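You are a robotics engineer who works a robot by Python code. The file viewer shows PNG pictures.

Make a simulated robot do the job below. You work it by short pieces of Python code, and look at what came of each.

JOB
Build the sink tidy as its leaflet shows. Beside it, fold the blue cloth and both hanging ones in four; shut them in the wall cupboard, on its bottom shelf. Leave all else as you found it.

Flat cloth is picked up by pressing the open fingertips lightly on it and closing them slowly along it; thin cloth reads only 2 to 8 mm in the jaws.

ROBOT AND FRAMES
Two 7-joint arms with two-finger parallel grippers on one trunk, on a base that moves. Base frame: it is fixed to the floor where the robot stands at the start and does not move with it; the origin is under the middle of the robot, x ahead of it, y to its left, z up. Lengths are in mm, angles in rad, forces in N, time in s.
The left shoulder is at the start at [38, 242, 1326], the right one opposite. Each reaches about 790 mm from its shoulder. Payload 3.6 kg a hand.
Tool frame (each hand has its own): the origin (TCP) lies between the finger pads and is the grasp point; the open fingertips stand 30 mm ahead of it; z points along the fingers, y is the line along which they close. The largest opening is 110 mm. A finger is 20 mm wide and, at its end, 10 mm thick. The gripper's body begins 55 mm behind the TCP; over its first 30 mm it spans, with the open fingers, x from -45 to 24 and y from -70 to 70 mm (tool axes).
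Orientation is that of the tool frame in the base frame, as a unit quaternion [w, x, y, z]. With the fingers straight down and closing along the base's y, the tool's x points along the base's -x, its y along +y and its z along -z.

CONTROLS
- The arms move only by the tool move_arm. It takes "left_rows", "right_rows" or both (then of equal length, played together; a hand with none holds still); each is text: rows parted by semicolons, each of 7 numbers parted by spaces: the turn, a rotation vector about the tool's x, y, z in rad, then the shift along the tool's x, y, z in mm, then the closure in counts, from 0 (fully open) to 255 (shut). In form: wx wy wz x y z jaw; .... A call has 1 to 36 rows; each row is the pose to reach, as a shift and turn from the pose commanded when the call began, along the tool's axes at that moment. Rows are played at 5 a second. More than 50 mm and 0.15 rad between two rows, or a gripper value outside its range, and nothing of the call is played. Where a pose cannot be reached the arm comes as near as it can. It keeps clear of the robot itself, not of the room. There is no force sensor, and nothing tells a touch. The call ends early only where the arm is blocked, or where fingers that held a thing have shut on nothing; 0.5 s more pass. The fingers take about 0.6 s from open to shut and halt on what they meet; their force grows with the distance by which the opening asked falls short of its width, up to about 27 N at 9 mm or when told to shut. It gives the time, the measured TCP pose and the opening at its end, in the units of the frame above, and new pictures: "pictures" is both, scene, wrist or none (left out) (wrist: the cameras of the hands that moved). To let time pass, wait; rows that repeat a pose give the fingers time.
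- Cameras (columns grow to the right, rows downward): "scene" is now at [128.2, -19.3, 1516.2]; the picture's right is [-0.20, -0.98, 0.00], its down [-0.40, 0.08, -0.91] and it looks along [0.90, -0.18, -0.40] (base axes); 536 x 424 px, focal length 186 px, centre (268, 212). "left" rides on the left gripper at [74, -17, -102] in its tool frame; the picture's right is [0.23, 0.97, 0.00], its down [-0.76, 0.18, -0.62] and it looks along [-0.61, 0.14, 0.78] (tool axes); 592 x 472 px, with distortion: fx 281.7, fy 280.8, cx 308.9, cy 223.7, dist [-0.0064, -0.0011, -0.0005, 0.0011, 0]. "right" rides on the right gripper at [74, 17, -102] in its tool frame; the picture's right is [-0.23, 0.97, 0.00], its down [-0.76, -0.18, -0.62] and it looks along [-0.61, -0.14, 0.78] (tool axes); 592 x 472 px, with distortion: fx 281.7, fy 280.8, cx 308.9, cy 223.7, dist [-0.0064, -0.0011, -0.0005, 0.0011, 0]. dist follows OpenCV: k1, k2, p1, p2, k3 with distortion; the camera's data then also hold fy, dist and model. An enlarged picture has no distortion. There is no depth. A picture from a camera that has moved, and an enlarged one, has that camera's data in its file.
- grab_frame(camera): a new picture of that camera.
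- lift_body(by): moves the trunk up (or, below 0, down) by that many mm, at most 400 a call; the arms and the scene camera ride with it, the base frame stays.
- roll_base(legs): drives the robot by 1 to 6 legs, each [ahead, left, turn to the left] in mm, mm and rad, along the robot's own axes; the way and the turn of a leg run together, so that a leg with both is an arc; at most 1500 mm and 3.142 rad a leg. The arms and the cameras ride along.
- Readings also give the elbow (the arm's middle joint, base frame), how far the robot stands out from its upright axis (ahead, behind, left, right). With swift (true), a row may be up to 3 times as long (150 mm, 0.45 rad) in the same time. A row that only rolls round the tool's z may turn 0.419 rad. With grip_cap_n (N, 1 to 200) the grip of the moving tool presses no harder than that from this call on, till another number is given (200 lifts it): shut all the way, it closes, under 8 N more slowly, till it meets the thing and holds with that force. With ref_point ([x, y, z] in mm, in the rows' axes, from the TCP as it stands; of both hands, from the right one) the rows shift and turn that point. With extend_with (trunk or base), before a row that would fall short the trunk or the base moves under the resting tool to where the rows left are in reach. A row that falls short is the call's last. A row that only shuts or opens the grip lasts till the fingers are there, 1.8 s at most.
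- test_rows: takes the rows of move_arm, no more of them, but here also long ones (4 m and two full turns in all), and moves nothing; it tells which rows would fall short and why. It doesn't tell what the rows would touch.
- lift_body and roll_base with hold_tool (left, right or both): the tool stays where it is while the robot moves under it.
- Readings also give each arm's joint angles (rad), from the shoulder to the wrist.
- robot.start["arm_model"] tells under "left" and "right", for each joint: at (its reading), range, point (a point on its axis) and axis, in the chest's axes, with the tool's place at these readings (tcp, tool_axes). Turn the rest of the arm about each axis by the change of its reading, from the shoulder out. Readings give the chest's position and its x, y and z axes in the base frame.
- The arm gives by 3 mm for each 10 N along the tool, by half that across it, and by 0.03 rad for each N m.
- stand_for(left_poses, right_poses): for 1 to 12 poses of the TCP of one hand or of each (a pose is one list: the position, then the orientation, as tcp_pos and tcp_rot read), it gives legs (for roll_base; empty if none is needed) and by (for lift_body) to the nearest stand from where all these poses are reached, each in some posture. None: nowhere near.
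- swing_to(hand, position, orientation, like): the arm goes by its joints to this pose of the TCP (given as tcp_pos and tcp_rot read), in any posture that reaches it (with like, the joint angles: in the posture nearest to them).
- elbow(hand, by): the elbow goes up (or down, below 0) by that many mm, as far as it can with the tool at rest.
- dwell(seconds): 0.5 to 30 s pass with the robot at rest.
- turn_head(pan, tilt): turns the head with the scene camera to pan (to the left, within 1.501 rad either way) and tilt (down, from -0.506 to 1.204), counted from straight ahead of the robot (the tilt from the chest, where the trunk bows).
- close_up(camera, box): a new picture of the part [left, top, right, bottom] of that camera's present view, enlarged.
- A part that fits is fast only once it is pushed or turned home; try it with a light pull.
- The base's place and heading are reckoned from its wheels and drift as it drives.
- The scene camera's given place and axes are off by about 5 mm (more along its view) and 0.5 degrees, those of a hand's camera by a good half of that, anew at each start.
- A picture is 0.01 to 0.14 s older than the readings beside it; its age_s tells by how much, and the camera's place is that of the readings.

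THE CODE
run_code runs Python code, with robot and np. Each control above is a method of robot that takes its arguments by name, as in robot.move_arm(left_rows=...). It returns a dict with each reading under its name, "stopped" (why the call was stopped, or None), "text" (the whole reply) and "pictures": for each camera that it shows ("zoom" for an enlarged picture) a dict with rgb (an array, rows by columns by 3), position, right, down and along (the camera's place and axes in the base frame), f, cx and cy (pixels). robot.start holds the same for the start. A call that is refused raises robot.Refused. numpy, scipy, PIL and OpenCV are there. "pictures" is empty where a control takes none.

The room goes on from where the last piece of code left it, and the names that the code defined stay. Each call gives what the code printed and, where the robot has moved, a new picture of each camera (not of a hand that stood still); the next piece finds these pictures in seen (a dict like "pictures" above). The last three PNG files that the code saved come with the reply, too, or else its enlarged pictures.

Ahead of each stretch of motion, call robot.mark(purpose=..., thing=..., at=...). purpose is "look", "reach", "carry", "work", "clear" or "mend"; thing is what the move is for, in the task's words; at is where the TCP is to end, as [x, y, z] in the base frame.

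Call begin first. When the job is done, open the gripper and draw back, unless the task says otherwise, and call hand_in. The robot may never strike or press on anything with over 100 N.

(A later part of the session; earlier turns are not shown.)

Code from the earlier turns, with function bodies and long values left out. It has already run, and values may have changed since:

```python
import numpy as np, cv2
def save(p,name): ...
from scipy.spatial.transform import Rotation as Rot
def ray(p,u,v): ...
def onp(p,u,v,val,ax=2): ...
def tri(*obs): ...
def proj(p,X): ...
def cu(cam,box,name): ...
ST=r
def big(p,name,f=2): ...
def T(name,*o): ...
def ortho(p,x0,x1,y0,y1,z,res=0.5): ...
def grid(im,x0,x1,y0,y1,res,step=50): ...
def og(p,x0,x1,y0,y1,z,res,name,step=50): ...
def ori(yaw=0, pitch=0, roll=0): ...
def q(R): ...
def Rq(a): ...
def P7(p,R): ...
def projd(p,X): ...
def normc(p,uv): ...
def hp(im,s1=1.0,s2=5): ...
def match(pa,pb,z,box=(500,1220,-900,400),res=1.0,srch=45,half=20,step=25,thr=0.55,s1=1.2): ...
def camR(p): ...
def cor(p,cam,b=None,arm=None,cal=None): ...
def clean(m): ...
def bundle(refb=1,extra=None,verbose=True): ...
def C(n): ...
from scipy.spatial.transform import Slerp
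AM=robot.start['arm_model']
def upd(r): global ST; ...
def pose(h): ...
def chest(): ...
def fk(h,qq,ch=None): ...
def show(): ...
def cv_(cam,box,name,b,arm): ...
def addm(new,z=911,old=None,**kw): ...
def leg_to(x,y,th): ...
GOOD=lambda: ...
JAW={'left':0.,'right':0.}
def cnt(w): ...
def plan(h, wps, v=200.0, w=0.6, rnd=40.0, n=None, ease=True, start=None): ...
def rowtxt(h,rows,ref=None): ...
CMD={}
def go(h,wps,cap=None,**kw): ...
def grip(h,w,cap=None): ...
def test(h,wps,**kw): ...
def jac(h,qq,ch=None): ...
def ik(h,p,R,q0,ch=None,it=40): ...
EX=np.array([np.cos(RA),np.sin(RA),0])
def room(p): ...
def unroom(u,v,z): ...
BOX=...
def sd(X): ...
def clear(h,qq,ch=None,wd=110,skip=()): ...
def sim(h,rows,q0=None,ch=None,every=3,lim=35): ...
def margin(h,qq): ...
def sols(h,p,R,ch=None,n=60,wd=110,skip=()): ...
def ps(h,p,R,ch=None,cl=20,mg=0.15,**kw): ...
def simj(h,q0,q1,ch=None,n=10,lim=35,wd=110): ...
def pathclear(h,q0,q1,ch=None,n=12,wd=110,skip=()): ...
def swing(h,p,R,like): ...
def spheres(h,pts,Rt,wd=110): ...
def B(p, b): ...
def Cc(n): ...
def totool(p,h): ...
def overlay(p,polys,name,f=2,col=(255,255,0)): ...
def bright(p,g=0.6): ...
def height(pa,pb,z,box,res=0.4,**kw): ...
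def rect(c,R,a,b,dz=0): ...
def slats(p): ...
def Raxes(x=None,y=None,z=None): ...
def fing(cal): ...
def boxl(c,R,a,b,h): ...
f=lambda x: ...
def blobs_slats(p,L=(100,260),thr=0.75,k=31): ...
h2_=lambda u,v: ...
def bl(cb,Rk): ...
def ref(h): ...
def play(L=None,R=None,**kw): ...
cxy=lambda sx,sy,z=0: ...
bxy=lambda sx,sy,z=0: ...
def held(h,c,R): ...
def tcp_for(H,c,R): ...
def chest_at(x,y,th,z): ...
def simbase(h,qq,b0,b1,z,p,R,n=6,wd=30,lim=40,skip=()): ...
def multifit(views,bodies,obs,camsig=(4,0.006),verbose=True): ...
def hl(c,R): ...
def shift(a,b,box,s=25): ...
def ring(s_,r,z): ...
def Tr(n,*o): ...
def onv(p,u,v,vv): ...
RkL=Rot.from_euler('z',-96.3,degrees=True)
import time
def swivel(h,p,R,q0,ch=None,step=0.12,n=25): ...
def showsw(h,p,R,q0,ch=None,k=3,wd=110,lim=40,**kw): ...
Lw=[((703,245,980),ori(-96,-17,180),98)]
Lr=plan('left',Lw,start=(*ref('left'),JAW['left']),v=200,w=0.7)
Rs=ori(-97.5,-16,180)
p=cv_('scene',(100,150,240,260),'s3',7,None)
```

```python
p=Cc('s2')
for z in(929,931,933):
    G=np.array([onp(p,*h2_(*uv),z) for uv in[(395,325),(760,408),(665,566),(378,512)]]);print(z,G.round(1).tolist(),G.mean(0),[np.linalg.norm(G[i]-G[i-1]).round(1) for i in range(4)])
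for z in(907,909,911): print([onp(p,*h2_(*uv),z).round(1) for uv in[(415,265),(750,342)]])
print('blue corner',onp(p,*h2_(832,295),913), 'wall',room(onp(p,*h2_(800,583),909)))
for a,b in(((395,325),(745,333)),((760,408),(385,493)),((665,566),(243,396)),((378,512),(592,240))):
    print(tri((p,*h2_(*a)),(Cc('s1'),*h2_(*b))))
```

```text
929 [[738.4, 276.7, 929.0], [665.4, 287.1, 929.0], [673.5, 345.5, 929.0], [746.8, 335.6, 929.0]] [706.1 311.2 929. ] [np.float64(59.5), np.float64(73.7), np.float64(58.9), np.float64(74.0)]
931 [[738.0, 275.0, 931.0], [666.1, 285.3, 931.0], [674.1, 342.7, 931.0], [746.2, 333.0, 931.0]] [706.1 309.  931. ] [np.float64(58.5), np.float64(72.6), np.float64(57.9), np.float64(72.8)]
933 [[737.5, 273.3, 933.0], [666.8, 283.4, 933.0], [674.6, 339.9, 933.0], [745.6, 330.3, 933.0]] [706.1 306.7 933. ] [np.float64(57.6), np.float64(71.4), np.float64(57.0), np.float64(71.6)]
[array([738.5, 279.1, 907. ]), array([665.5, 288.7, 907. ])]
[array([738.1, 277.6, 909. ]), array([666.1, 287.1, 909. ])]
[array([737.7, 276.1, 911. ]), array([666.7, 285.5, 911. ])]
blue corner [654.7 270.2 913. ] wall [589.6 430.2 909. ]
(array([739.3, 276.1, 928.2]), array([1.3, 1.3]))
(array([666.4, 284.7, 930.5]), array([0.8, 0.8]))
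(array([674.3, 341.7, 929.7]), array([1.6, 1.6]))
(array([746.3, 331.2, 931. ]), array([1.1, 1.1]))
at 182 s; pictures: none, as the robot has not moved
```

```python
Rs=ori(-98,-16,180);ps0=np.array([706,308,921.5])-30*Rs.apply([0,0,1])
robot.mark(purpose='reach',thing='orange sponge',at=ps0.tolist())
go('left',[(ps0+[0,-4,14],Rs,92),(ps0,Rs,88)],v=80,rnd=10)
grip('left',0,cap=12);show()
HS=held('left',np.array([706,309.5,919.5]),Rot.from_euler('z',-8,degrees=True))
p=cv_('scene',(100,150,240,260),'s4',7,None);big(p,'a')
```

```text
left width 62.7
left [705.4 300.2 950.6] z [0.036, 0.273, -0.961] y [-0.99, 0.142, 0.003] w 62.7 elbow [416.0, 300.1, 1087.0] q [2.44, 1.51, -2.02, 1.71, -2.57, 2.2, -2.25]
right [ 589.9 -520.1 1109.6] z [0.136, 0.115, -0.984] y [0.642, -0.767, -0.001] w 25.5 elbow [398.9, -756.9, 1193.9] q [2.64, 1.08, -1.7, 2.1, -1.71, 2.1, -0.42]
t 186.1 base [207.6, -236.9, -0.092] chest [304.0, -243.2, 1076.8] bow 0.267 trunk [-190.0, 573.0] out [500.0, 330.0, 620.0, 570.0] head [0.6, 0.499]
at 186 s; pictures: scene, left, a.png
```

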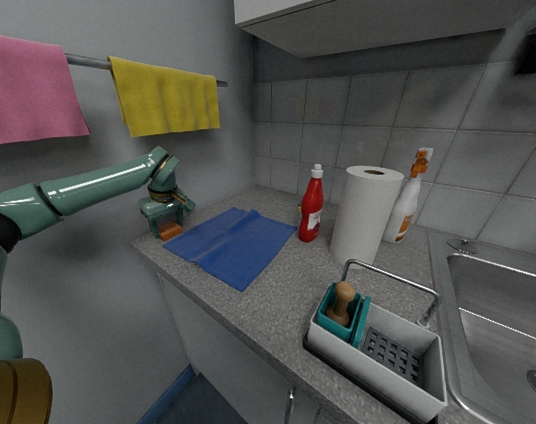

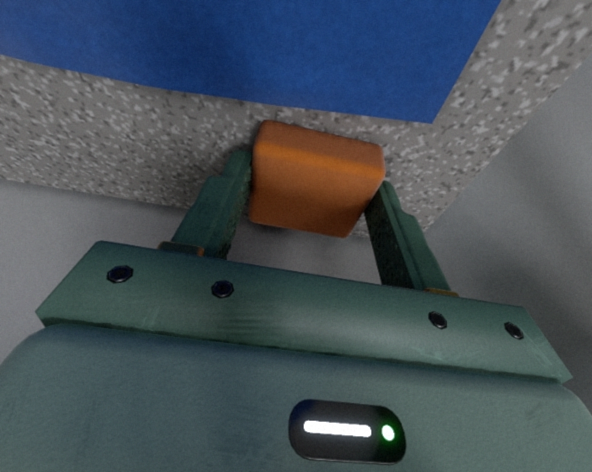

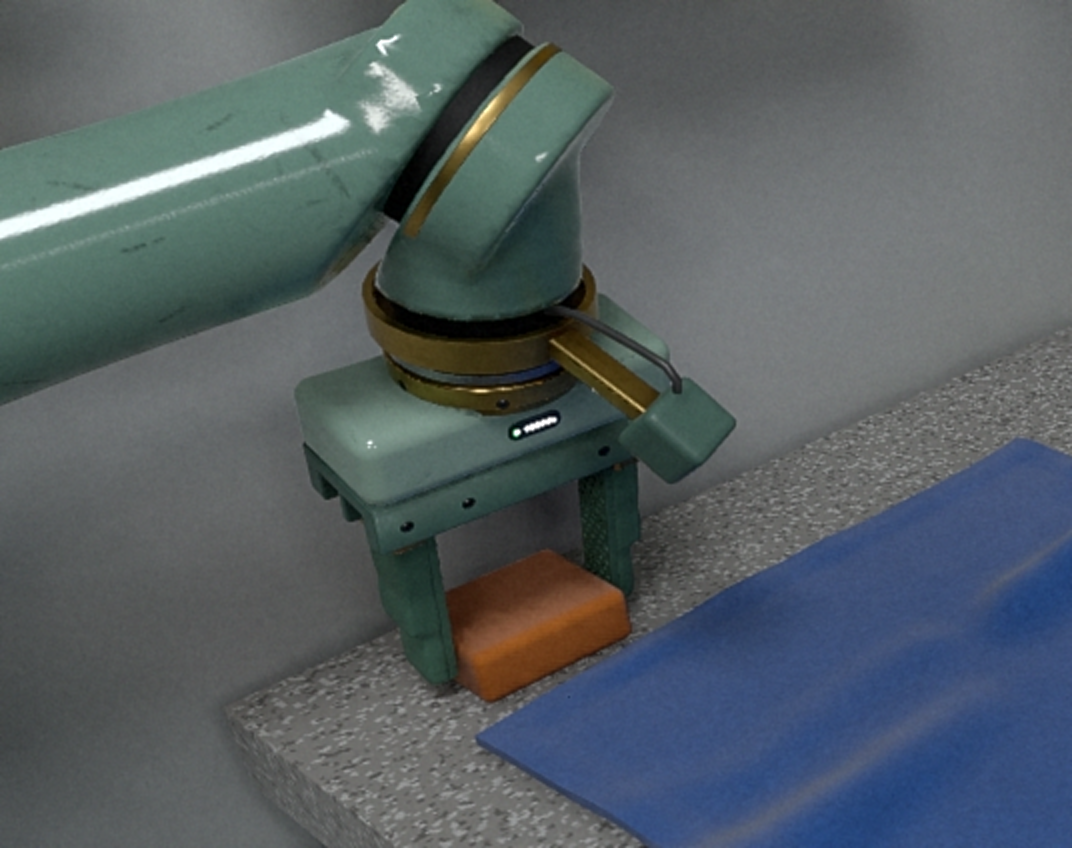

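```python
cbL=np.array([647.2,-255.8,973.]);tg=cbL+RkL.apply([38.5,0,0])
Rp2=ori(-6.3,-16,180);pt,Rt_=tcp_for(HS,[tg[0],tg[1],1010],Rot.from_euler('z',83.7,degrees=True));print(pt,(Rt_.inv()*Rp2).magnitude())
Lw=[((704,275,982),Rs,None,120),((690,-10,987),ori(-35,-16,180)),((668,-100,1088),ori(-15,-16,180)),((pt[0],pt[1]+8,1088),Rp2),(pt,Rp2,None,100)]
Lr=plan('left',Lw,start=(*ref('left'),JAW['left']),v=220,w=0.7,rnd=30);sim('left',Lr,every=2,lim=45);print(len(Lr))
r=robot.test_rows(left_rows=rowtxt('left',Lr,ref('left')));print(r['text'])
```

```text
[ 652.3 -294.4 1041.1] 0.004163055909094067
0 [705. 296. 955.] el [ 418.  300. 1088.] [2.45, 1.51, -2.01, 1.72, -2.58, 2.22, -2.25]  {'wall': (29, 'upper'), 'pink': (37, 'fore'), 'yellow': (14, 'fore')}
1 [704. 286. 968.] el [ 421.  299. 1093.] [2.47, 1.49, -2.0, 1.74, -2.6, 2.28, -2.26]  {'wall': (30, 'upper'), 'pink': (29, 'fore'), 'yellow': (8, 'fore')}
2 [703. 264. 980.] el [ 428.  297. 1100.] [2.49, 1.46, -1.99, 1.78, -2.61, 2.35, -2.22]  {'wall': (32, 'upper'), 'pink': (28, 'fore'), 'yellow': (16, 'fore')}
4 [700. 197. 983.] el [ 459.  284. 1118.] [2.43, 1.34, -1.95, 1.87, -2.55, 2.46, -1.81]  {'wall': (42, 'upper'), 'pink': (30, 'upper')}
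6 [697. 126. 985.] el [ 498.  263. 1130.] [2.32, 1.19, -1.84, 1.91, -2.45, 2.53, -1.37]  {'pink': (24, 'upper')}
8 [693.  56. 986.] el [ 540.  234. 1129.] [2.17, 1.04, -1.68, 1.91, -2.37, 2.58, -0.94]  {'pink': (37, 'upper')}
10 [689. -12. 994.] el [ 579.  198. 1121.] [2.05, 0.88, -1.51, 1.87, -2.32, 2.64, -0.55]  {}
12 [ 676.  -69. 1053.] el [ 603.  158. 1145.] [2.11, 0.72, -1.4, 1.79, -2.28, 2.79, -0.31]  {}
14 [ 665. -138. 1088.] el [ 626.  102. 1161.] [2.13, 0.52, -1.32, 1.67, -2.22, 2.8, -0.02]  {'tidy': (34, 'finger')}
16 [ 658. -223. 1088.] el [ 646.   25. 1151.] [2.06, 0.27, -1.22, 1.53, -2.28, 2.79, 0.18]  {'tidy': (22, 'finger')}
18 [ 652. -287. 1078.] el [ 649.  -36. 1141.] [2.02, 0.07, -1.19, 1.39, -2.34, 2.75, 0.29]  {'tidy': (12, 'finger')}
19 [ 652. -291. 1060.] el [ 652.  -38. 1124.] [1.97, 0.07, -1.18, 1.42, -2.36, 2.73, 0.33]  {'tidy': (-7, 'finger')}
20 [ 652. -294. 1046.] el [ 653.  -39. 1113.] [1.93, 0.06, -1.18, 1.43, -2.38, 2.71, 0.35]  {'tidy': (-21, 'finger')}
21 [ 652. -294. 1041.] el [ 654.  -39. 1109.] [1.92, 0.06, -1.18, 1.44, -2.38, 2.7, 0.36]  {'tidy': (-25, 'finger')}
22
every row is in reach
at 186 s; pictures: scene
```

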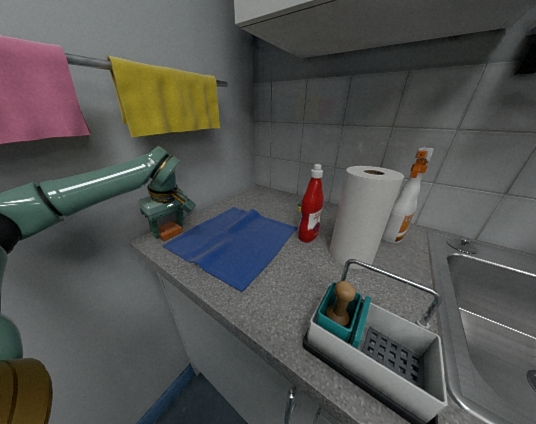

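```python
Lw=[((704,272,980),Rs,None,120),((690,-10,989),ori(-35,-8,180)),((668,-100,1090),ori(-15,-8,180)),((pt[0],pt[1]+8,1088),ori(-6.3,-12,180)),(pt-[0,0,12],Rp2,None,100)]
robot.mark(purpose='carry',thing='orange sponge',at=[652.3,-294.4,1005])
go('left',Lw,v=220,w=0.7,rnd=30)
r=upd(robot.turn_head(pan=0.1,tilt=0.65));show()
t,Rt=pose('left');cs=t+Rt.apply(HS[0]);Rsp=Rt*HS[1]
p=cv_('left',(40,0,480,300),'s5',7,None);overlay(Cc('s5'),bl(cbL,RkL)+[rect(cs,Rsp,63,58,10.5)],'a')
p=cv_('scene',(215,200,355,320),'s6',7,None);big(p,'b')
```

```text
left [ 652.3 -294.8 1029.5] z [-0.27, 0.031, -0.962] y [-0.111, -0.994, -0.001] w 55.7 elbow [651.8, -28.0, 1130.0] q [2.0, 0.1, -1.32, 1.46, -2.07, 2.42, 0.54]
right [ 590.  -520.4 1109.6] z [0.136, 0.115, -0.984] y [0.642, -0.767, -0.001] w 25.5 elbow [398.9, -756.9, 1193.9] q [2.65, 1.08, -1.69, 2.1, -1.71, 2.11, -0.42]
t 192.3 base [207.6, -236.9, -0.092] chest [304.6, -243.4, 1075.9] bow 0.268 trunk [-190.0, 573.0] out [570.0, 330.0, 310.0, 570.0] head [0.098, 0.649]
at 192 s; pictures: scene, left, a.png, b.png
```

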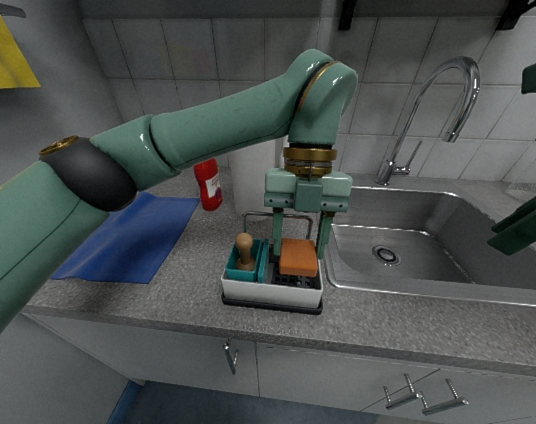

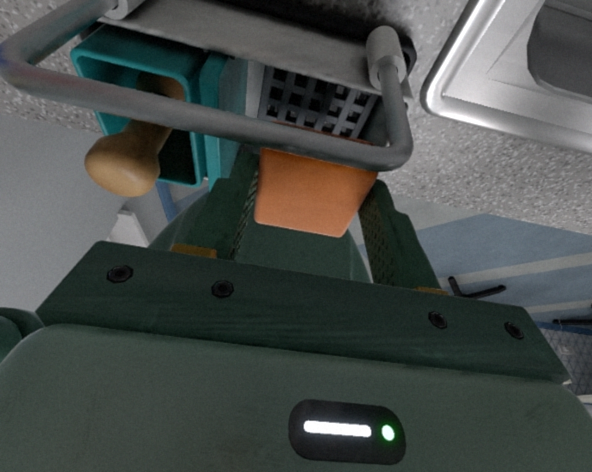

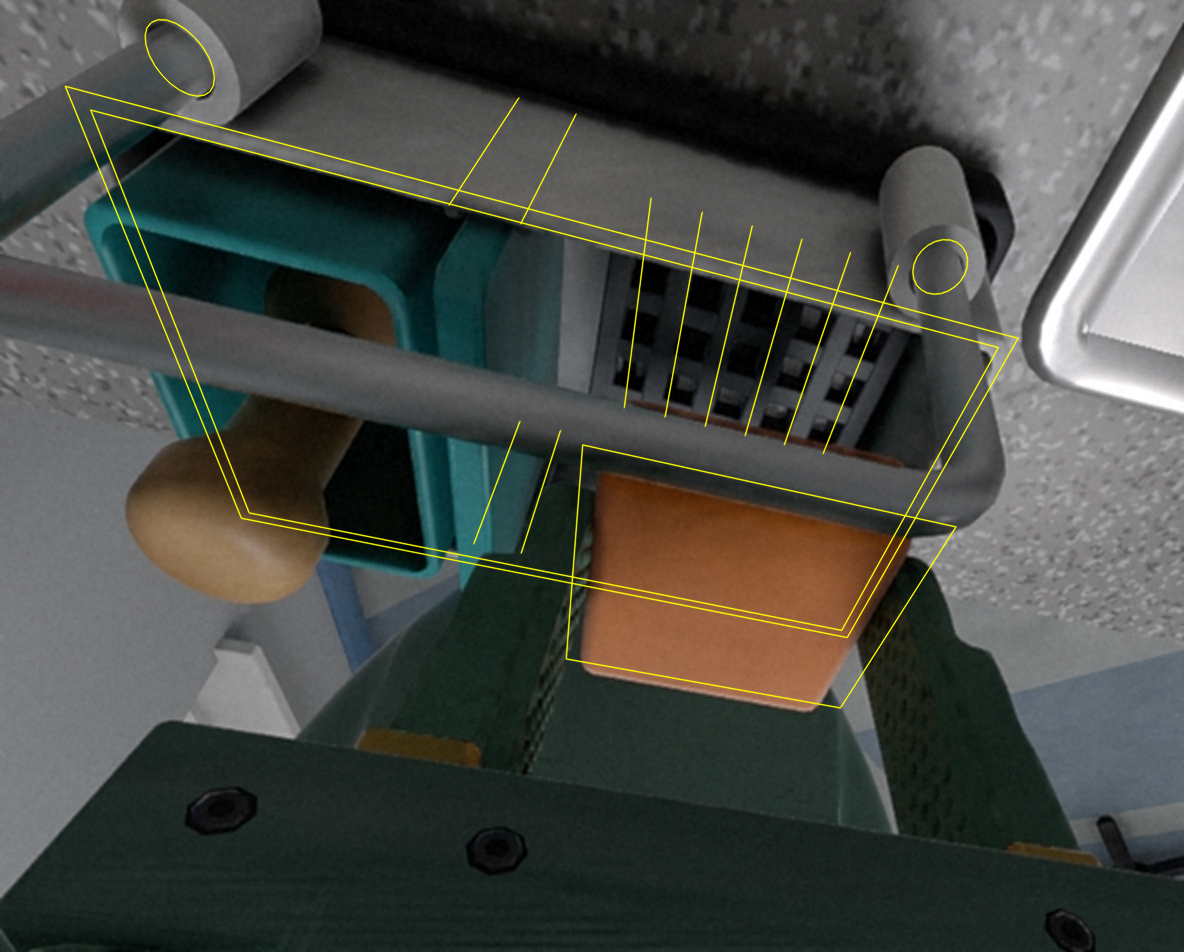

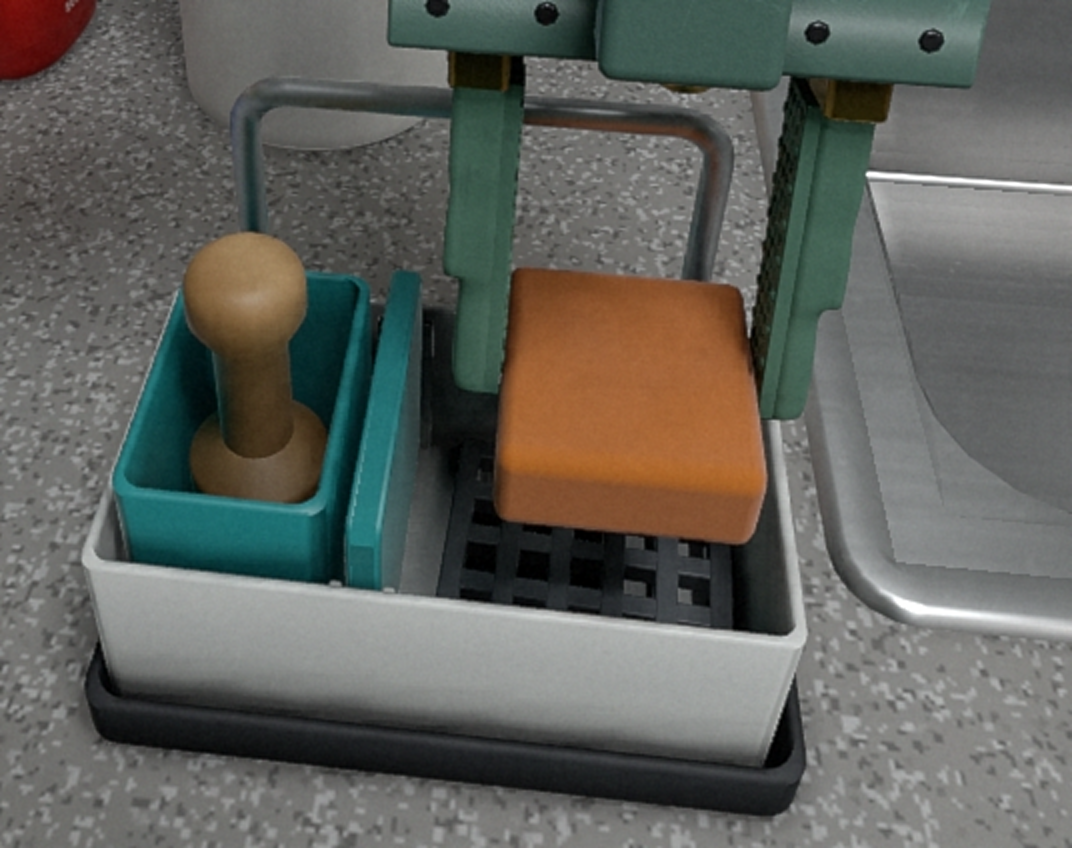

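```python
robot.mark(purpose='carry',thing='orange sponge',at=[652.3,-294.2,1006])
go('left',[((pt[0],pt[1]+0.5,1005.5),Rp2)],v=60)
robot.mark(purpose='clear',thing='orange sponge',at=[652.3,-294.2,1006])
r=grip('left',76)
p=cv_('scene',(215,200,355,320),'s7',7,None);big(p,'a');show()
```

```text
left width 75.5
left [ 651.7 -294.1 1006.5] z [-0.27, 0.031, -0.962] y [-0.111, -0.994, -0.001] w 75.5 elbow [655.1, -24.9, 1113.0] q [1.95, 0.12, -1.33, 1.5, -2.09, 2.38, 0.57]
right [ 590.  -520.3 1109.6] z [0.136, 0.115, -0.984] y [0.642, -0.767, -0.001] w 25.5 elbow [398.9, -756.9, 1193.9] q [2.65, 1.08, -1.69, 2.1, -1.71, 2.11, -0.42]
t 194.0 base [207.6, -236.9, -0.092] chest [304.5, -243.3, 1076.0] bow 0.268 trunk [-190.0, 573.0] out [570.0, 330.0, 310.0, 570.0] head [0.098, 0.649]
at 194 s; pictures: scene, left, a.png
```

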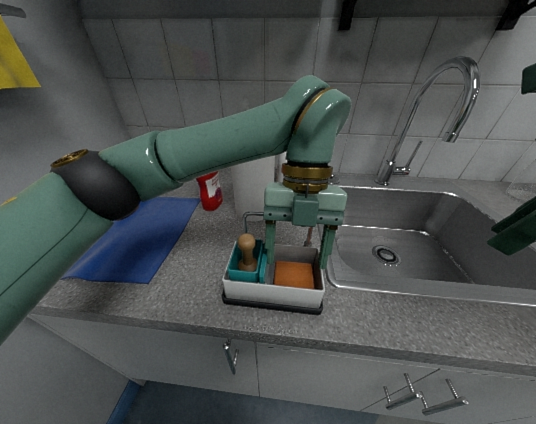

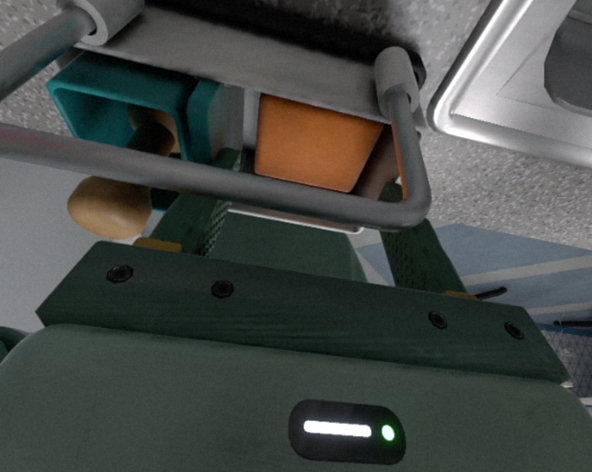

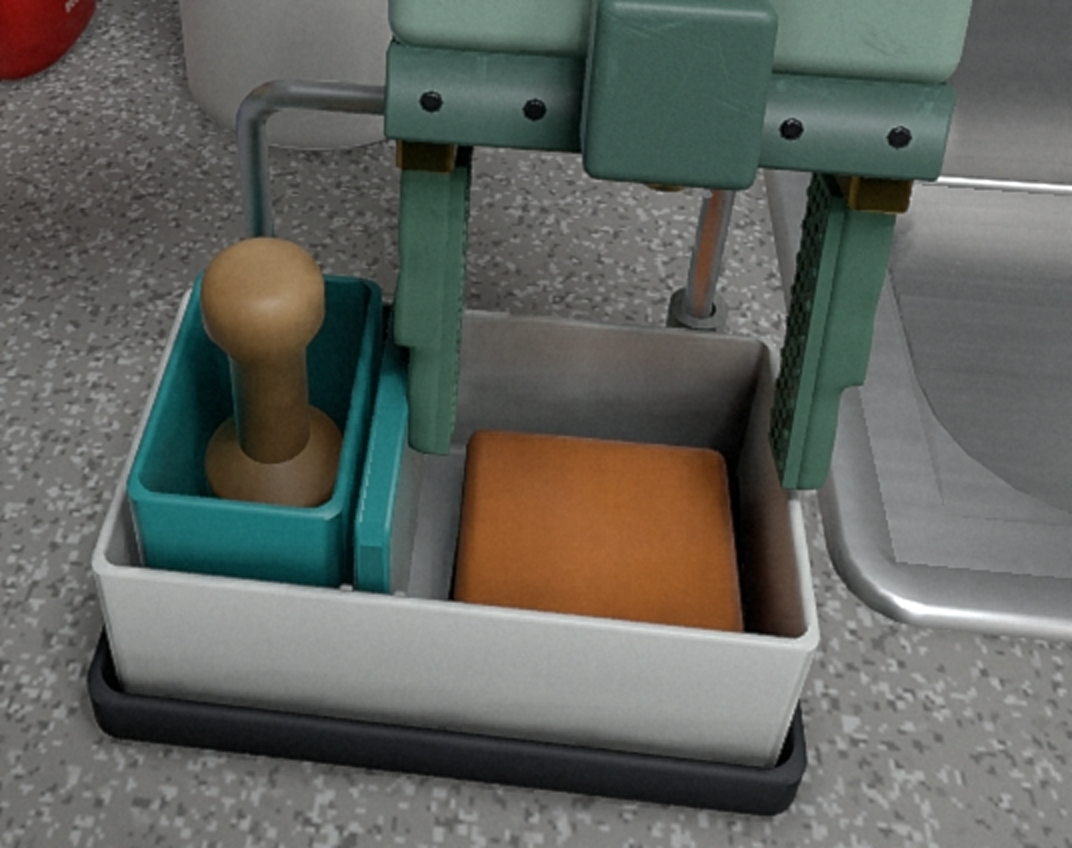

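```python
RY=np.degrees(np.arctan2(EX[1],EX[0]));print(RY)
def oR(yaw=0,pitch=0,roll=180): return ori(yaw+RY,pitch,roll)
def U(u,v,z): return unroom(u,v,z)
def stand(u,v,hd): 
    p=U(u,v,0);return (p[0],p[1],np.radians(hd+RY))
def chs(u,v,hd,z): return chest_at(*stand(u,v,hd),z)
SEED={'left':[[2.1,.5,-1.55,1.8,-1.9,2.0,.5],[1.4,.6,-.9,1.7,-1.2,1.2,0]],'right':[[2.3,.5,-1.55,1.7,-1.6,1.9,-.5],[1.4,.6,-.9,1.7,-1.2,1.2,0]]}
def bodyclear(h,qq,ch):
    pts,Rt,_=jac(h,qq,ch);S,N=spheres(h,pts,Rt,40);m=np.array(N)!='upper';S=S[m]
    L=(S[:,:3]-ch[0])@ch[1]
    d1=np.linalg.norm(np.maximum(np.abs(L-[0,0,-230])-[115,150,330],0),axis=1)-S[:,3]
    d2=np.linalg.norm(L-[30,0,200],axis=1)-125-S[:,3]
    return min(d1.min(),d2.min())
def best(h,p,R,ch,q0=None,skip=(),wd=50,n=8):
    b=(-999,None,None)
    for s in ([q0] if q0 is not None else [])+SEED[h][:1]:
        sw=swivel(h,p,R,s,ch,step=0.3,n=n)
        for qq in sw:
            c=clear(h,qq,ch,wd,skip);k=min(c,key=lambda k:c[k][0]);sc=min(c[k][0],bodyclear(h,qq,ch),(margin(h,qq)-0.15)*200,(qq[3]-0.5)*200)
            if sc>b[0]: b=(sc,qq,k)
        if sw: break
    return b
KP={'left':[(U(660,186,941),oR(0,0)),(U(565,-55,1095),oR(0,10)),(U(565,100,945),oR(0,10))],'right':[(U(897,197,941),oR(0,0)),(U(800,-55,1095),oR(0,15)),(U(800,100,945),oR(0,15))]}
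t0=time.time()
for hd in(20,35,50):
  for u0,v0 in((300,-150),(300,-70),(240,-70)):
    for z in(1200,1300):
        ch=chs(u0,v0,hd,z);print(hd,u0,v0,z,[[(round(b[0]),b[2]) for b in[best(h,p,R,ch) for p,R in KP[h]]] for h in KP])
print(time.time()-t0)
```

```text
-5.200000000000001
20 300 -150 1200 [[(8, 'wall'), (-2, 'tidy'), (-38, 'pink')], [(-999, None), (35, 'roll'), (27, 'bA')]]
20 300 -150 1300 [[(-3, 'pink'), (20, 'tidy'), (-29, 'pink')], [(-999, None), (35, 'roll'), (-5, 'bA')]]
20 300 -70 1200 [[(-35, 'wall'), (-13, 'tidy'), (-12, 'pink')], [(-999, None), (35, 'roll'), (43, 'bA')]]
20 300 -70 1300 [[(-20, 'pink'), (29, 'pink'), (-10, 'pink')], [(-999, None), (35, 'roll'), (43, 'bA')]]
20 240 -70 1200 [[(-9, 'wall'), (35, 'pink'), (7, 'pink')], [(-999, None), (35, 'roll'), (43, 'bA')]]
20 240 -70 1300 [[(-19, 'pink'), (38, 'pink'), (-5, 'pink')], [(-999, None), (35, 'roll'), (43, 'bA')]]
35 300 -150 1200 [[(28, 'wall'), (2, 'pink'), (18, 'wall')], [(-999, None), (35, 'roll'), (43, 'bA')]]
35 300 -150 1300 [[(15, 'pink'), (49, 'pink'), (-7, 'pink')], [(-999, None), (35, 'roll'), (43, 'bA')]]
35 300 -70 1200 [[(-7, 'wall'), (-38, 'pink'), (20, 'pink')], [(41, 'bneck'), (24, 'roll'), (43, 'bA')]]
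35 300 -70 1300 [[(-11, 'pink'), (-3, 'pink'), (4, 'pink')], [(-999, None), (35, 'roll'), (43, 'bA')]]
35 240 -70 1200 [[(20, 'wall'), (-12, 'tidy'), (12, 'pink')], [(-999, None), (35, 'roll'), (43, 'bA')]]
35 240 -70 1300 [[(11, 'pink'), (-11, 'tidy'), (7, 'pink')], [(-999, None), (35, 'roll'), (43, 'bA')]]
50 300 -150 1200 [[(36, 'pink'), (-14, 'tidy'), (31, 'pink')], [(33, 'bneck'), (15, 'roll'), (40, 'bA')]]
50 300 -150 1300 [[(27, 'pink'), (6, 'tidy'), (27, 'pink')], [(-999, None), (28, 'roll'), (43, 'bA')]]
50 300 -70 1200 [[(19, 'pink'), (-999, None), (17, 'wall')], [(26, 'bneck'), (-18, 'roll'), (28, 'roll')]]
50 300 -70 1300 [[(8, 'pink'), (-999, None), (-3, 'pink')], [(47, 'bneck'), (-8, 'roll'), (43, 'bA')]]
50 240 -70 1200 [[(-19, 'pink'), (-999, None), (23, 'pink')], [(41, 'bneck'), (21, 'roll'), (41, 'roll')]]
50 240 -70 1300 [[(-999, None), (-999, None), (10, 'pink')], [(-999, None), (33, 'roll'), (43, 'bA')]]
1.5615971088409424
at 194 s; pictures: none, as the robot has not moved
```

```python
def search(KP,hds,us,vs,zs,top=8,skip=()):
    res=[]
    for hd in hds:
      for u0 in us:
        for v0 in vs:
          for z in zs:
            ch=chs(u0,v0,hd,z);sc=999;det=[]
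            for h in('right','left'):
                for p,R in KP.get(h,[]):
                    b=best(h,p,R,ch,skip=skip);sc=min(sc,b[0]);det.append((round(b[0]),b[2]))
                    if sc<-20: break
                if sc<-20: break
            if sc>=-20: res.append((round(sc),hd,u0,v0,z,det))
    res.sort(key=lambda r:-r[0])
    for r in res[:top]: print(r)
    return res
t0=time.time()
KP={'left':[(U(675,186,941),oR(0,0)),(U(590,-45,1095),oR(0,0)),(U(590,100,945),oR(0,0))],'right':[(U(885,197,941),oR(0,12)),(U(800,-45,1095),oR(0,15)),(U(800,100,945),oR(0,15))]}
r1=search(KP,(30,40,50,60),(260,315),(-240,-200,-160,-120),(1120,1200,1280));print(time.time()-t0)
print('M-v')
KP={'left':[(U(773,300,941),oR(-90,-15)),(U(720,280,1095),oR(-90,-20)),(U(560,280,945),oR(-90,-15))],'right':[(U(785,85,941),oR(90,10)),(U(720,65,1095),oR(90,10)),(U(560,65,945),oR(90,10))]}
r2=search(KP,(10,25,40,50),(180,250,315),(-240,-180,-120),(1120,1200,1280));print(time.time()-t0)
```

```text
(23, 50, 315, -200, 1200, [(44, 'roll'), (39, 'roll'), (43, 'bA'), (57, 'pink'), (23, 'tidy'), (50, 'pink')])
(19, 50, 315, -240, 1120, [(23, 'tidy'), (39, 'roll'), (25, 'roll'), (72, 'pink'), (19, 'tidy'), (76, 'pink')])
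(16, 40, 315, -160, 1200, [(16, 'roll'), (39, 'roll'), (43, 'bA'), (27, 'pink'), (35, 'tidy'), (24, 'pink')])
(12, 40, 315, -120, 1200, [(48, 'bneck'), (28, 'roll'), (43, 'bA'), (24, 'wall'), (12, 'tidy'), (24, 'pink')])
(4, 60, 315, -240, 1120, [(7, 'roll'), (32, 'tidy'), (13, 'tidy'), (7, 'counter'), (4, 'tidy'), (55, 'pink')])
(3, 50, 315, -160, 1280, [(35, 'bneck'), (26, 'roll'), (43, 'bA'), (35, 'pink'), (3, 'tidy'), (32, 'pink')])
(2, 40, 315, -120, 1280, [(2, 'counter'), (37, 'roll'), (43, 'bA'), (15, 'pink'), (12, 'tidy'), (11, 'pink')])
(2, 50, 315, -160, 1200, [(45, 'roll'), (17, 'roll'), (42, 'roll'), (40, 'pink'), (2, 'tidy'), (34, 'pink')])
3.988647222518921
M-v
(19, 25, 250, -240, 1120, [(19, 'tidy'), (36, 'tidy'), (25, 'tidy'), (39, 'yellow'), (42, 'yellow'), (29, 'pink')])
(19, 40, 315, -240, 1120, [(22, 'roll'), (69, 'tidy'), (52, 'tidy'), (19, 'yellow'), (42, 'yellow'), (33, 'pink')])
(3, 25, 315, -240, 1120, [(26, 'roll'), (37, 'tidy'), (3, 'tidy'), (39, 'pink'), (25, 'pink'), (28, 'pink')])
(1, 25, 315, -240, 1200, [(18, 'bA'), (38, 'counter'), (6, 'tidy'), (42, 'pink'), (25, 'pink'), (1, 'pink')])
(0, 25, 250, -180, 1200, [(26, 'bA'), (82, 'counter'), (58, 'tidy'), (21, 'yellow'), (29, 'pink'), (0, 'wall')])
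(-2, 40, 315, -180, 1200, [(22, 'bA'), (79, 'roll'), (58, 'counter'), (5, 'yellow'), (42, 'yellow'), (-2, 'pink')])
(-5, 40, 315, -180, 1120, [(19, 'roll'), (49, 'tidy'), (41, 'tidy'), (52, 'pink'), (42, 'yellow'), (-5, 'wall')])
(-13, 25, 315, -180, 1200, [(26, 'bA'), (79, 'counter'), (38, 'tidy'), (7, 'pink'), (3, 'pink'), (-13, 'wall')])
10.018723964691162
at 194 s; pictures: none, as the robot has not moved
```

```python
S1=(315,-205,48);zc=1170;ch=chs(*S1,zc);print(stand(*S1),room(np.array([207.6,-236.9,0])))
qL=np.array(ST['left_joint angles']);qR=np.array(ST['right_joint angles'])
for h,q0,poses in(('left',qL,[(U(675,186,941),oR(0,0)),(U(600,-40,1095),oR(0,0)),(U(580,100,945),oR(0,0))]),('right',qR,[(U(885,197,941),oR(0,10)),(U(800,-40,1095),oR(0,15)),(U(790,100,945),oR(0,15))])):
    for p,R in poses:
        print(h,room(p).round());showsw(h,p,R,q0,ch,k=3,wd=50,lim=50,step=0.15,n=12)
```

```text
(np.float64(295.12390662348577), np.float64(-232.70556447857467), np.float64(0.747000919853573)) [ 228.2 -217.1    0. ]
left [675. 186. 941.]
    [1.42, 0.07, -1.2, 1.3, -2.8, 2.26, -0.53] el [ 395.  238. 1077.] mg 0.06 {}
    [1.54, 0.11, -1.38, 1.3, -2.51, 2.06, -0.37] el [ 394.  250. 1109.] mg 0.36 {}
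    [1.68, 0.12, -1.59, 1.3, -2.22, 1.85, -0.24] el [ 394.  256. 1145.] mg 0.52 {'pink': (45, 'upper')}
    [1.82, 0.1, -1.8, 1.3, -1.93, 1.64, -0.15] el [ 398.  253. 1183.] mg 0.50 {'pink': (30, 'upper')}
    [1.96, 0.05, -2.03, 1.3, -1.64, 1.44, -0.12] el [ 406.  240. 1222.] mg 0.45 {'pink': (40, 'upper')}
    [2.09, -0.04, -2.25, 1.3, -1.33, 1.26, -0.13] el [ 416.  218. 1256.] mg 0.32 {}
    [2.2, -0.14, -2.45, 1.3, -1.0, 1.11, -0.21] el [ 428.  188. 1282.] mg 0.11 {}
left [ 600.  -40. 1095.]
    [1.66, -0.22, -1.13, 1.75, -2.78, 2.77, -0.1] el [ 460.  178. 1155.] mg 0.08 {'tidy': (48, 'finger')}
    [1.75, -0.18, -1.19, 1.75, -2.5, 2.52, 0.11] el [ 455.  187. 1179.] mg 0.22 {'tidy': (48, 'finger')}
    [1.87, -0.14, -1.29, 1.75, -2.21, 2.26, 0.27] el [ 446.  195. 1214.] mg 0.26 {'tidy': (48, 'finger')}
    [2.03, -0.11, -1.42, 1.75, -1.93, 2.0, 0.39] el [ 433.  195. 1258.] mg 0.29 {'tidy': (48, 'finger')}
    [2.21, -0.09, -1.57, 1.75, -1.65, 1.75, 0.44] el [ 418.  184. 1306.] mg 0.31 {'tidy': (48, 'finger')}
    [2.41, -0.11, -1.73, 1.75, -1.37, 1.51, 0.43] el [ 401.  158. 1353.] mg 0.29 {'tidy': (48, 'finger')}
    [2.61, -0.16, -1.89, 1.75, -1.07, 1.31, 0.34] el [ 384.  120. 1392.] mg 0.25 {'tidy': (48, 'finger')}
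left [580. 100. 945.]
    [1.34, 0.22, -1.26, 1.89, -2.81, 2.42, -0.2] el [ 354.  261. 1054.] mg 0.05 {}
    [1.48, 0.25, -1.4, 1.89, -2.55, 2.18, -0.01] el [ 354.  275. 1090.] mg 0.31 {}
    [1.64, 0.27, -1.56, 1.89, -2.3, 1.93, 0.16] el [ 356.  283. 1134.] mg 0.56 {'pink': (33, 'upper')}
    [1.81, 0.25, -1.74, 1.89, -2.06, 1.68, 0.28] el [ 360.  282. 1183.] mg 0.62 {'pink': (3, 'upper')}
    [2.0, 0.2, -1.94, 1.89, -1.83, 1.42, 0.37] el [ 367.  269. 1235.] mg 0.61 {'pink': (11, 'upper')}
    [2.18, 0.12, -2.12, 1.89, -1.58, 1.17, 0.4] el [ 377.  242. 1284.] mg 0.44 {'pink': (38, 'upper')}
    [2.34, -0.0, -2.29, 1.89, -1.3, 0.94, 0.37] el [ 388.  204. 1325.] mg 0.28 {}
right [885. 197. 941.]
    [1.57, 0.1, -1.21, 0.66, -2.75, 1.94, 0.71] el [ 761.  -78. 1121.] mg 0.11 {'tidy': (30, 'upper'), 'roll': (28, 'upper'), 'bneck': (45, 'fore'), 'bsh': (39, 'fore'), 'bA': (44, 'fore')}
    [1.65, 0.12, -1.48, 0.66, -2.44, 1.83, 0.8] el [ 766.  -79. 1139.] mg 0.42 {'tidy': (46, 'upper'), 'roll': (24, 'upper'), 'bneck': (42, 'fore'), 'bsh': (40, 'fore')}
    [1.73, 0.12, -1.75, 0.66, -2.12, 1.7, 0.87] el [ 766.  -78. 1158.] mg 0.52 {'roll': (26, 'upper'), 'bneck': (43, 'fore'), 'bsh': (45, 'fore')}
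    [1.82, 0.09, -2.03, 0.66, -1.8, 1.58, 0.91] el [ 761.  -74. 1177.] mg 0.49 {'roll': (37, 'upper'), 'bneck': (48, 'fore')}
    [1.89, 0.04, -2.31, 0.66, -1.48, 1.47, 0.92] el [ 753.  -67. 1193.] mg 0.26 {}
right [ 800.  -40. 1095.]
    [1.76, 0.87, -1.2, 2.1, -2.77, 2.71, 0.85] el [ 863. -289. 1181.] mg 0.10 {'roll': (36, 'fore')}
    [1.9, 0.9, -1.37, 2.1, -2.52, 2.47, 1.04] el [ 861. -298. 1207.] mg 0.34 {'roll': (41, 'finger')}
    [2.09, 0.91, -1.59, 2.1, -2.31, 2.25, 1.19] el [ 855. -307. 1239.] mg 0.42 {'roll': (41, 'finger')}
    [2.29, 0.89, -1.84, 2.1, -2.11, 2.03, 1.31] el [ 844. -314. 1274.] mg 0.42 {'roll': (41, 'finger')}
    [2.5, 0.83, -2.09, 2.1, -1.92, 1.81, 1.39] el [ 827. -317. 1313.] mg 0.42 {'roll': (41, 'finger')}
    [2.69, 0.73, -2.34, 2.1, -1.73, 1.58, 1.44] el [ 801. -315. 1355.] mg 0.23 {'cupboard': (28, 'upper'), 'roll': (41, 'finger')}
right [790. 100. 945.]
    [1.51, 0.48, -1.37, 1.66, -2.81, 2.22, 1.15] el [ 828. -175. 1104.] mg 0.05 {'tidy': (28, 'upper'), 'roll': (-31, 'upper'), 'bA': (48, 'cam')}
    [1.66, 0.5, -1.57, 1.66, -2.56, 2.01, 1.33] el [ 834. -174. 1142.] mg 0.31 {'roll': (-36, 'upper'), 'bA': (48, 'cam')}
    [1.82, 0.48, -1.8, 1.66, -2.32, 1.8, 1.47] el [ 832. -169. 1183.] mg 0.55 {'roll': (-13, 'fore'), 'bA': (48, 'cam')}
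    [1.99, 0.43, -2.03, 1.66, -2.08, 1.57, 1.59] el [ 822. -160. 1225.] mg 0.54 {'roll': (22, 'fore'), 'bA': (48, 'cam')}
    [2.14, 0.34, -2.25, 1.66, -1.84, 1.34, 1.67] el [ 802. -147. 1267.] mg 0.31 {'bA': (48, 'cam')}
    [2.27, 0.21, -2.47, 1.66, -1.57, 1.11, 1.7] el [ 771. -129. 1303.] mg 0.10 {'bA': (48, 'cam')}
at 194 s; pictures: none, as the robot has not moved
```

```python
def ikn(h,p,R,q0,ch,m0=0.42):
    qq,e=ik(h,p,R,q0,ch);lo,hi=np.array(AM[h]['range']).T
    cost=lambda x:(np.maximum(0,m0-(x-lo))**2+np.maximum(0,m0-(hi-x))**2)[[0,1,2,4,5,6]].sum()
    for _ in range(3):
        if cost(qq)<1e-4: break
        nv=np.linalg.svd(jac(h,qq,ch)[2])[2][-1];c=[cost(qq+s*nv) for s in(-.04,0,.04)];i=int(np.argmin(c))
        if i==1: break
        qq,e=ik(h,p,R,qq+(i-1)*.04*nv,ch)
    return qq,e
def run(h,rows,q0,ch=None,skip=(),verbose=0,lim=45,wd=None):
    ch=chest() if ch is None else ch
    qq=np.array(q0,float);b=(999,'');Q=[]
    for i,(p,R,j) in enumerate(rows):
        qq,e=ikn(h,p,R,qq,ch);Q.append(qq);c=clear(h,qq,ch,110*(1-j/255) if wd is None else wd,skip)
        c['self']=(round(bodyclear(h,qq,ch)),'');c['lim']=(round((margin(h,qq)-0.05)*200),'');c['reach']=(-99 if e>0.01 else round((qq[3]-0.4)*200),'')
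        k=min(c,key=lambda k:c[k][0])
        if c[k][0]<b[0]: b=(c[k][0],k+':'+c[k][1],i)
        if verbose and(i%verbose==0 or i==len(rows)-1 or c[k][0]<10): print(h[0],i,room(p).round(),'el',room(jac(h,qq,ch)[0][3]).round(),np.round(qq,2).tolist(),{k:v for k,v in c.items() if v[0]<lim})
    return b,Q
def path(wps,step=45):
    rows=[(wps[0][0],wps[0][1],200)]
    for a,b in zip(wps[:-1],wps[1:]):
        n=max(1,int(np.ceil(max(np.linalg.norm(b[0]-a[0])/step,(a[1].inv()*b[1]).magnitude()/0.2))));sl=Slerp([0,1],Rot.concatenate([a[1],b[1]]))
        rows+=[(a[0]+(b[0]-a[0])*t,sl(t),200) for t in np.arange(1,n+1)/n]
    return rows
def bestrun(h,rows,ch,skip=(),seeds=None):
    out=(-999,'',0),None
    for s in seeds or SEED[h][:1]:
      for q0 in swivel(h,rows[0][0],rows[0][1],s,ch,step=0.4,n=5):
        if margin(h,q0)<0.2: continue
        b,Q=run(h,rows,q0,ch,skip)
        if b[0]>out[0][0]: out=b,Q
    return out
def search2(PP,hds,us,vs,zs,top=8,skip=(),seeds={}):
    res=[]
    for hd in hds:
      for u0 in us:
        for v0 in vs:
          for z in zs:
            ch=chs(u0,v0,hd,z);sc=999;det=[]
            for h in('right','left'):
                if h not in PP: continue
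                b,Q=bestrun(h,PP[h],ch,skip,seeds.get(h));sc=min(sc,b[0]);det.append((b,None if Q is None else np.round(Q[0],2).tolist()))
                if sc<-10: break
            if sc>=-10: res.append((sc,hd,u0,v0,z,det))
    res.sort(key=lambda r:-r[0])
    for r in res[:top]: print(r)
    return res
t0=time.time()
PP={'left':path([(U(680,186,941),oR(0,0)),(U(660,160,1100),oR(0,0)),(U(595,-35,1095),oR(0,0)),(U(595,60,1040),oR(0,0)),(U(595,100,945),oR(0,0))]),
    'right':path([(U(880,197,941),oR(0,10)),(U(860,165,1100),oR(0,10)),(U(795,-35,1095),oR(0,15)),(U(795,60,1040),oR(0,15)),(U(795,100,945),oR(0,15))])}
r1=search2(PP,(38,45,52),(260,290,320),(-230,-200,-170,-140,-110),(1130,1180,1230,1280));print(time.time()-t0)
```

```text
(33, 52, 320, -230, 1180, [((33, 'cupboard:upper', 8), [1.8, 0.11, -2.08, 0.62, -1.75, 1.55, 0.94]), ((42, 'pink:upper', 13), [1.57, 0.0, -1.45, 1.09, -2.42, 1.96, -0.47])])
(28, 52, 290, -200, 1180, [((32, 'roll:fore', 15), [1.88, 0.2, -2.25, 0.75, -1.58, 1.44, 0.96]), ((28, 'lim:', 9), [1.57, -0.14, -1.44, 0.95, -2.42, 1.95, -0.47])])
(27, 52, 320, -170, 1280, [((29, 'cupboard:upper', 7), [1.47, 0.24, -1.8, 0.71, -2.08, 1.45, 1.02]), ((27, 'lim:', 9), [1.3, -0.14, -1.49, 0.92, -2.47, 1.75, -0.39])])
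(24, 45, 320, -200, 1180, [((27, 'reach:', 0), [1.76, -0.02, -2.01, 0.53, -1.82, 1.59, 0.86]), ((24, 'pink:upper', 15), [2.1, 0.01, -2.3, 1.37, -1.3, 1.19, -0.07])])
(20, 45, 290, -200, 1130, [((23, 'roll:fore', 15), [1.95, -0.02, -2.27, 0.53, -1.51, 1.59, 0.77]), ((20, 'pink:upper', 12), [1.66, 0.11, -1.38, 1.28, -2.45, 2.11, -0.36])])
(17, 52, 320, -200, 1180, [((30, 'roll:fore', 15), [1.92, 0.23, -2.23, 0.92, -1.62, 1.42, 1.1]), ((17, 'pink:upper', 15), [1.56, -0.01, -1.45, 1.17, -2.42, 1.97, -0.38])])
(15, 52, 320, -200, 1230, [((15, 'roll:fore', 15), [1.61, 0.2, -1.82, 0.7, -2.06, 1.55, 0.98]), ((30, 'pink:upper', 14), [1.43, -0.06, -1.47, 1.03, -2.44, 1.86, -0.41])])
(14, 52, 290, -170, 1180, [((28, 'roll:fore', 15), [1.87, 0.38, -2.07, 1.0, -1.82, 1.49, 1.07]), ((14, 'lim:', 9), [1.56, -0.16, -1.45, 1.02, -2.43, 1.96, -0.38])])
31.380635976791382
at 194 s; pictures: none, as the robot has not moved
```

```python
t0=time.time()
def tp(u,v,z,R): return (U(u,v,z)-30*R.apply([0,0,1]),R)
for pit in(10,18):
    Ra=oR(90,pit)
    PP={'left':path([tp(775,298,911,Ra),tp(750,240,1075,Ra),tp(690,215,1062,Ra),tp(600,215,1015,Ra),tp(545,215,915,Ra)]),
        'right':path([tp(785,88,911,Ra),tp(760,30,1075,Ra),tp(690,5,1062,Ra),tp(600,5,1015,Ra),tp(545,5,915,Ra)])}
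    r1=search2(PP,(20,30,40),(220,260,300),(-260,-220,-180),(1080,1130,1190),top=5);print(time.time()-t0)
```

```text
(2, 30, 260, -260, 1080, [((22, 'bA:body', 1), [2.09, -0.02, -1.88, 0.97, -1.61, 1.54, -0.57]), ((2, 'yellow:cam', 3), [1.91, 0.14, -1.51, 0.46, -2.43, 2.0, 0.69])])
(2, 30, 300, -260, 1080, [((17, 'roll:fore', 0), [2.12, -0.0, -1.86, 1.14, -1.63, 1.5, -0.41]), ((2, 'yellow:cam', 3), [1.9, 0.4, -1.51, 0.94, -2.44, 2.07, 0.87])])
(-2, 30, 300, -260, 1130, [((22, 'bA:body', 1), [1.85, -0.01, -1.7, 1.04, -1.91, 1.58, -0.47]), ((-2, 'pink:upper', 9), [1.75, 0.32, -1.5, 0.77, -2.44, 1.94, 0.87])])
(-4, 40, 300, -220, 1080, [((2, 'self:', 10), [2.36, 0.36, -2.15, 1.62, -1.43, 1.23, -0.17]), ((-4, 'pink:upper', 8), [1.92, -0.02, -1.55, 0.61, -2.37, 2.01, 0.82])])
(-8, 30, 300, -260, 1190, [((22, 'bA:body', 1), [1.54, -0.07, -1.42, 0.88, -2.31, 1.68, -0.62]), ((-8, 'pink:upper', 9), [1.6, 0.17, -1.43, 0.46, -2.45, 1.77, 0.8])])
13.623421907424927
(9, 40, 300, -260, 1080, [((9, 'self:', 10), [2.4, 0.29, -2.24, 1.58, -1.29, 0.98, -0.13]), ((16, 'pink:upper', 9), [1.92, -0.03, -1.58, 0.55, -2.46, 1.94, 0.81])])
(8, 30, 260, -260, 1080, [((17, 'bA:body', 0), [2.1, 0.11, -1.87, 1.17, -1.57, 1.32, -0.42]), ((8, 'pink:upper', 9), [1.92, 0.2, -1.6, 0.68, -2.47, 1.98, 0.87])])
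(-2, 30, 300, -260, 1080, [((5, 'roll:fore', 0), [2.13, 0.11, -1.86, 1.32, -1.61, 1.29, -0.26]), ((-2, 'pink:upper', 9), [1.93, 0.4, -1.6, 1.05, -2.49, 2.04, 0.99])])
(-7, 30, 300, -260, 1130, [((17, 'bA:body', 0), [2.09, 0.02, -2.11, 1.22, -1.34, 1.05, -0.31]), ((-7, 'pink:upper', 9), [1.77, 0.34, -1.59, 0.91, -2.49, 1.91, 1.0])])
(-8, 20, 300, -260, 1080, [((5, 'tidy:upper', 0), [1.95, -0.18, -1.59, 0.99, -1.89, 1.53, -0.5]), ((-8, 'pink:upper', 9), [1.95, 0.75, -1.61, 1.34, -2.52, 2.1, 1.07])])
30.74036931991577
at 194 s; pictures: none, as the robot has not moved
```

```python
S1=(312,-218,52);zc=1180;b0=np.array(ST['robot x, y, heading']);b1=np.array(stand(*S1))
ch1=chest_at(*b0,zc)
qq={}
for h in('left','right'):
    p,R=pose(h);q1=np.array(ST[h+'_joint angles'])
    for t in np.linspace(0,1,6): q1,e=ikn(h,p+[0,0,104*t],R,q1,chest_at(*b0,1076+104*t))
    qq[h]=q1
def ride(h,q1,b0,b1,z,n=6,lim=60,wd=60):
    for t in np.linspace(0,1,n+1):
        ch=chest_at(*(np.array(b0)*(1-t)+np.array(b1)*t),z);pts=jac(h,q1,ch)[0]
        print(h[0],'%.2f'%t,room(pts[7]).round(),'el',room(pts[3]).round(),{k:v for k,v in clear(h,q1,ch,wd).items() if v[0]<lim})
for h in qq: print(qq[h].round(2));ride(h,qq[h],b0,b1,zc)
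```

```text
[ 1.9  0.1 -1.4  1.4 -2.1  2.4  0.4]
l 0.00 [ 676. -234. 1110.] el [ 618.   25. 1230.] {'tidy': (44, 'finger')}
l 0.17 [ 687. -166. 1110.] el [ 591.   81. 1230.] {'tidy': (44, 'finger'), 'roll': (51, 'cam')}
l 0.33 [ 688. -100. 1110.] el [ 555.  130. 1230.] {'tidy': (44, 'finger')}
l 0.50 [ 679.  -36. 1110.] el [ 514.  171. 1230.] {'tidy': (58, 'finger')}
l 0.67 [ 661.   23. 1110.] el [ 466.  203. 1230.] {}
l 0.83 [ 635.   77. 1110.] el [ 414.  226. 1230.] {'pink': (54, 'upper')}
l 1.00 [ 600.  125. 1110.] el [ 360.  238. 1230.] {'pink': (42, 'upper')}
[ 2.5  1.  -1.7  2.  -1.8  2.1 -0.5]
r 0.00 [ 635. -465. 1213.] el [ 451. -709. 1300.] {}
r 0.17 [ 681. -401. 1213.] el [ 537. -670. 1300.] {}
r 0.33 [ 718. -332. 1213.] el [ 616. -620. 1300.] {}
r 0.50 [ 744. -262. 1213.] el [ 686. -561. 1300.] {}
r 0.67 [ 759. -190. 1213.] el [ 748. -495. 1300.] {'cupboard': (53, 'fore')}
r 0.83 [ 764. -119. 1213.] el [ 798. -422. 1300.] {'cupboard': (42, 'fore'), 'roll': (59, 'finger')}
r 1.00 [ 757.  -50. 1213.] el [ 837. -344. 1300.] {'cupboard': (33, 'fore')}
at 194 s; pictures: none, as the robot has not moved
```

```python
BOX['dhandle']=([803,-247,1440],[860,-227,1620])
robot.mark(purpose='clear',thing='sink tidy',at=[652,-294,1110])
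r=upd(robot.lift_body(by=104));CMD.clear();print(r['stopped']);show()
p=cv_('scene',(200,230,360,370),'t1',7,None);big(p,'a')
robot.mark(purpose='reach',thing='blue cloth',at=U(680,186,941).tolist())
r=upd(robot.roll_base(legs=[leg_to(*stand(*S1))]));CMD.clear();print(r['stopped']);show()
r=upd(robot.turn_head(pan=-0.15,tilt=0.65));big(r['pictures']['scene'],'b')
```

```text
None
left [ 653.5 -294.2 1108.7] z [-0.27, 0.031, -0.962] y [-0.111, -0.994, -0.001] w 75.7 elbow [602.9, -29.0, 1273.0] q [2.04, 0.09, -1.64, 1.32, -1.72, 2.11, 0.5]
right [ 591.1 -520.5 1212.6] z [0.137, 0.113, -0.984] y [0.642, -0.767, 0.001] w 25.5 elbow [399.9, -745.9, 1275.7] q [2.25, 1.02, -1.44, 1.98, -1.92, 2.26, -0.53]
t 195.8 base [207.6, -236.9, -0.092] chest [265.6, -240.2, 1180.4] bow 0.155 trunk [-294.0, 469.0] out [570.0, 330.0, 310.0, 560.0] head [0.098, 0.649]
None
left [ 615.5   64.3 1109.9] z [-0.193, -0.191, -0.962] y [0.704, -0.71, -0.0] w 75.7 elbow [377.9, 193.0, 1273.1] q [2.04, 0.09, -1.64, 1.32, -1.72, 2.11, 0.5]
right [ 752.5 -125.4 1213.8] z [-0.003, 0.179, -0.984] y [1.0, 0.017, 0.0] w 25.5 elbow [809.0, -413.9, 1276.2] q [2.25, 1.02, -1.44, 1.98, -1.92, 2.26, -0.53]
t 198.7 base [291.8, -243.1, 0.805] chest [330.0, -203.1, 1180.9] bow 0.154 trunk [-294.0, 469.0] out [570.0, 320.0, 310.0, 560.0] head [0.098, 0.649]
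at 200 s; pictures: scene, right, left, a.png, b.png
```

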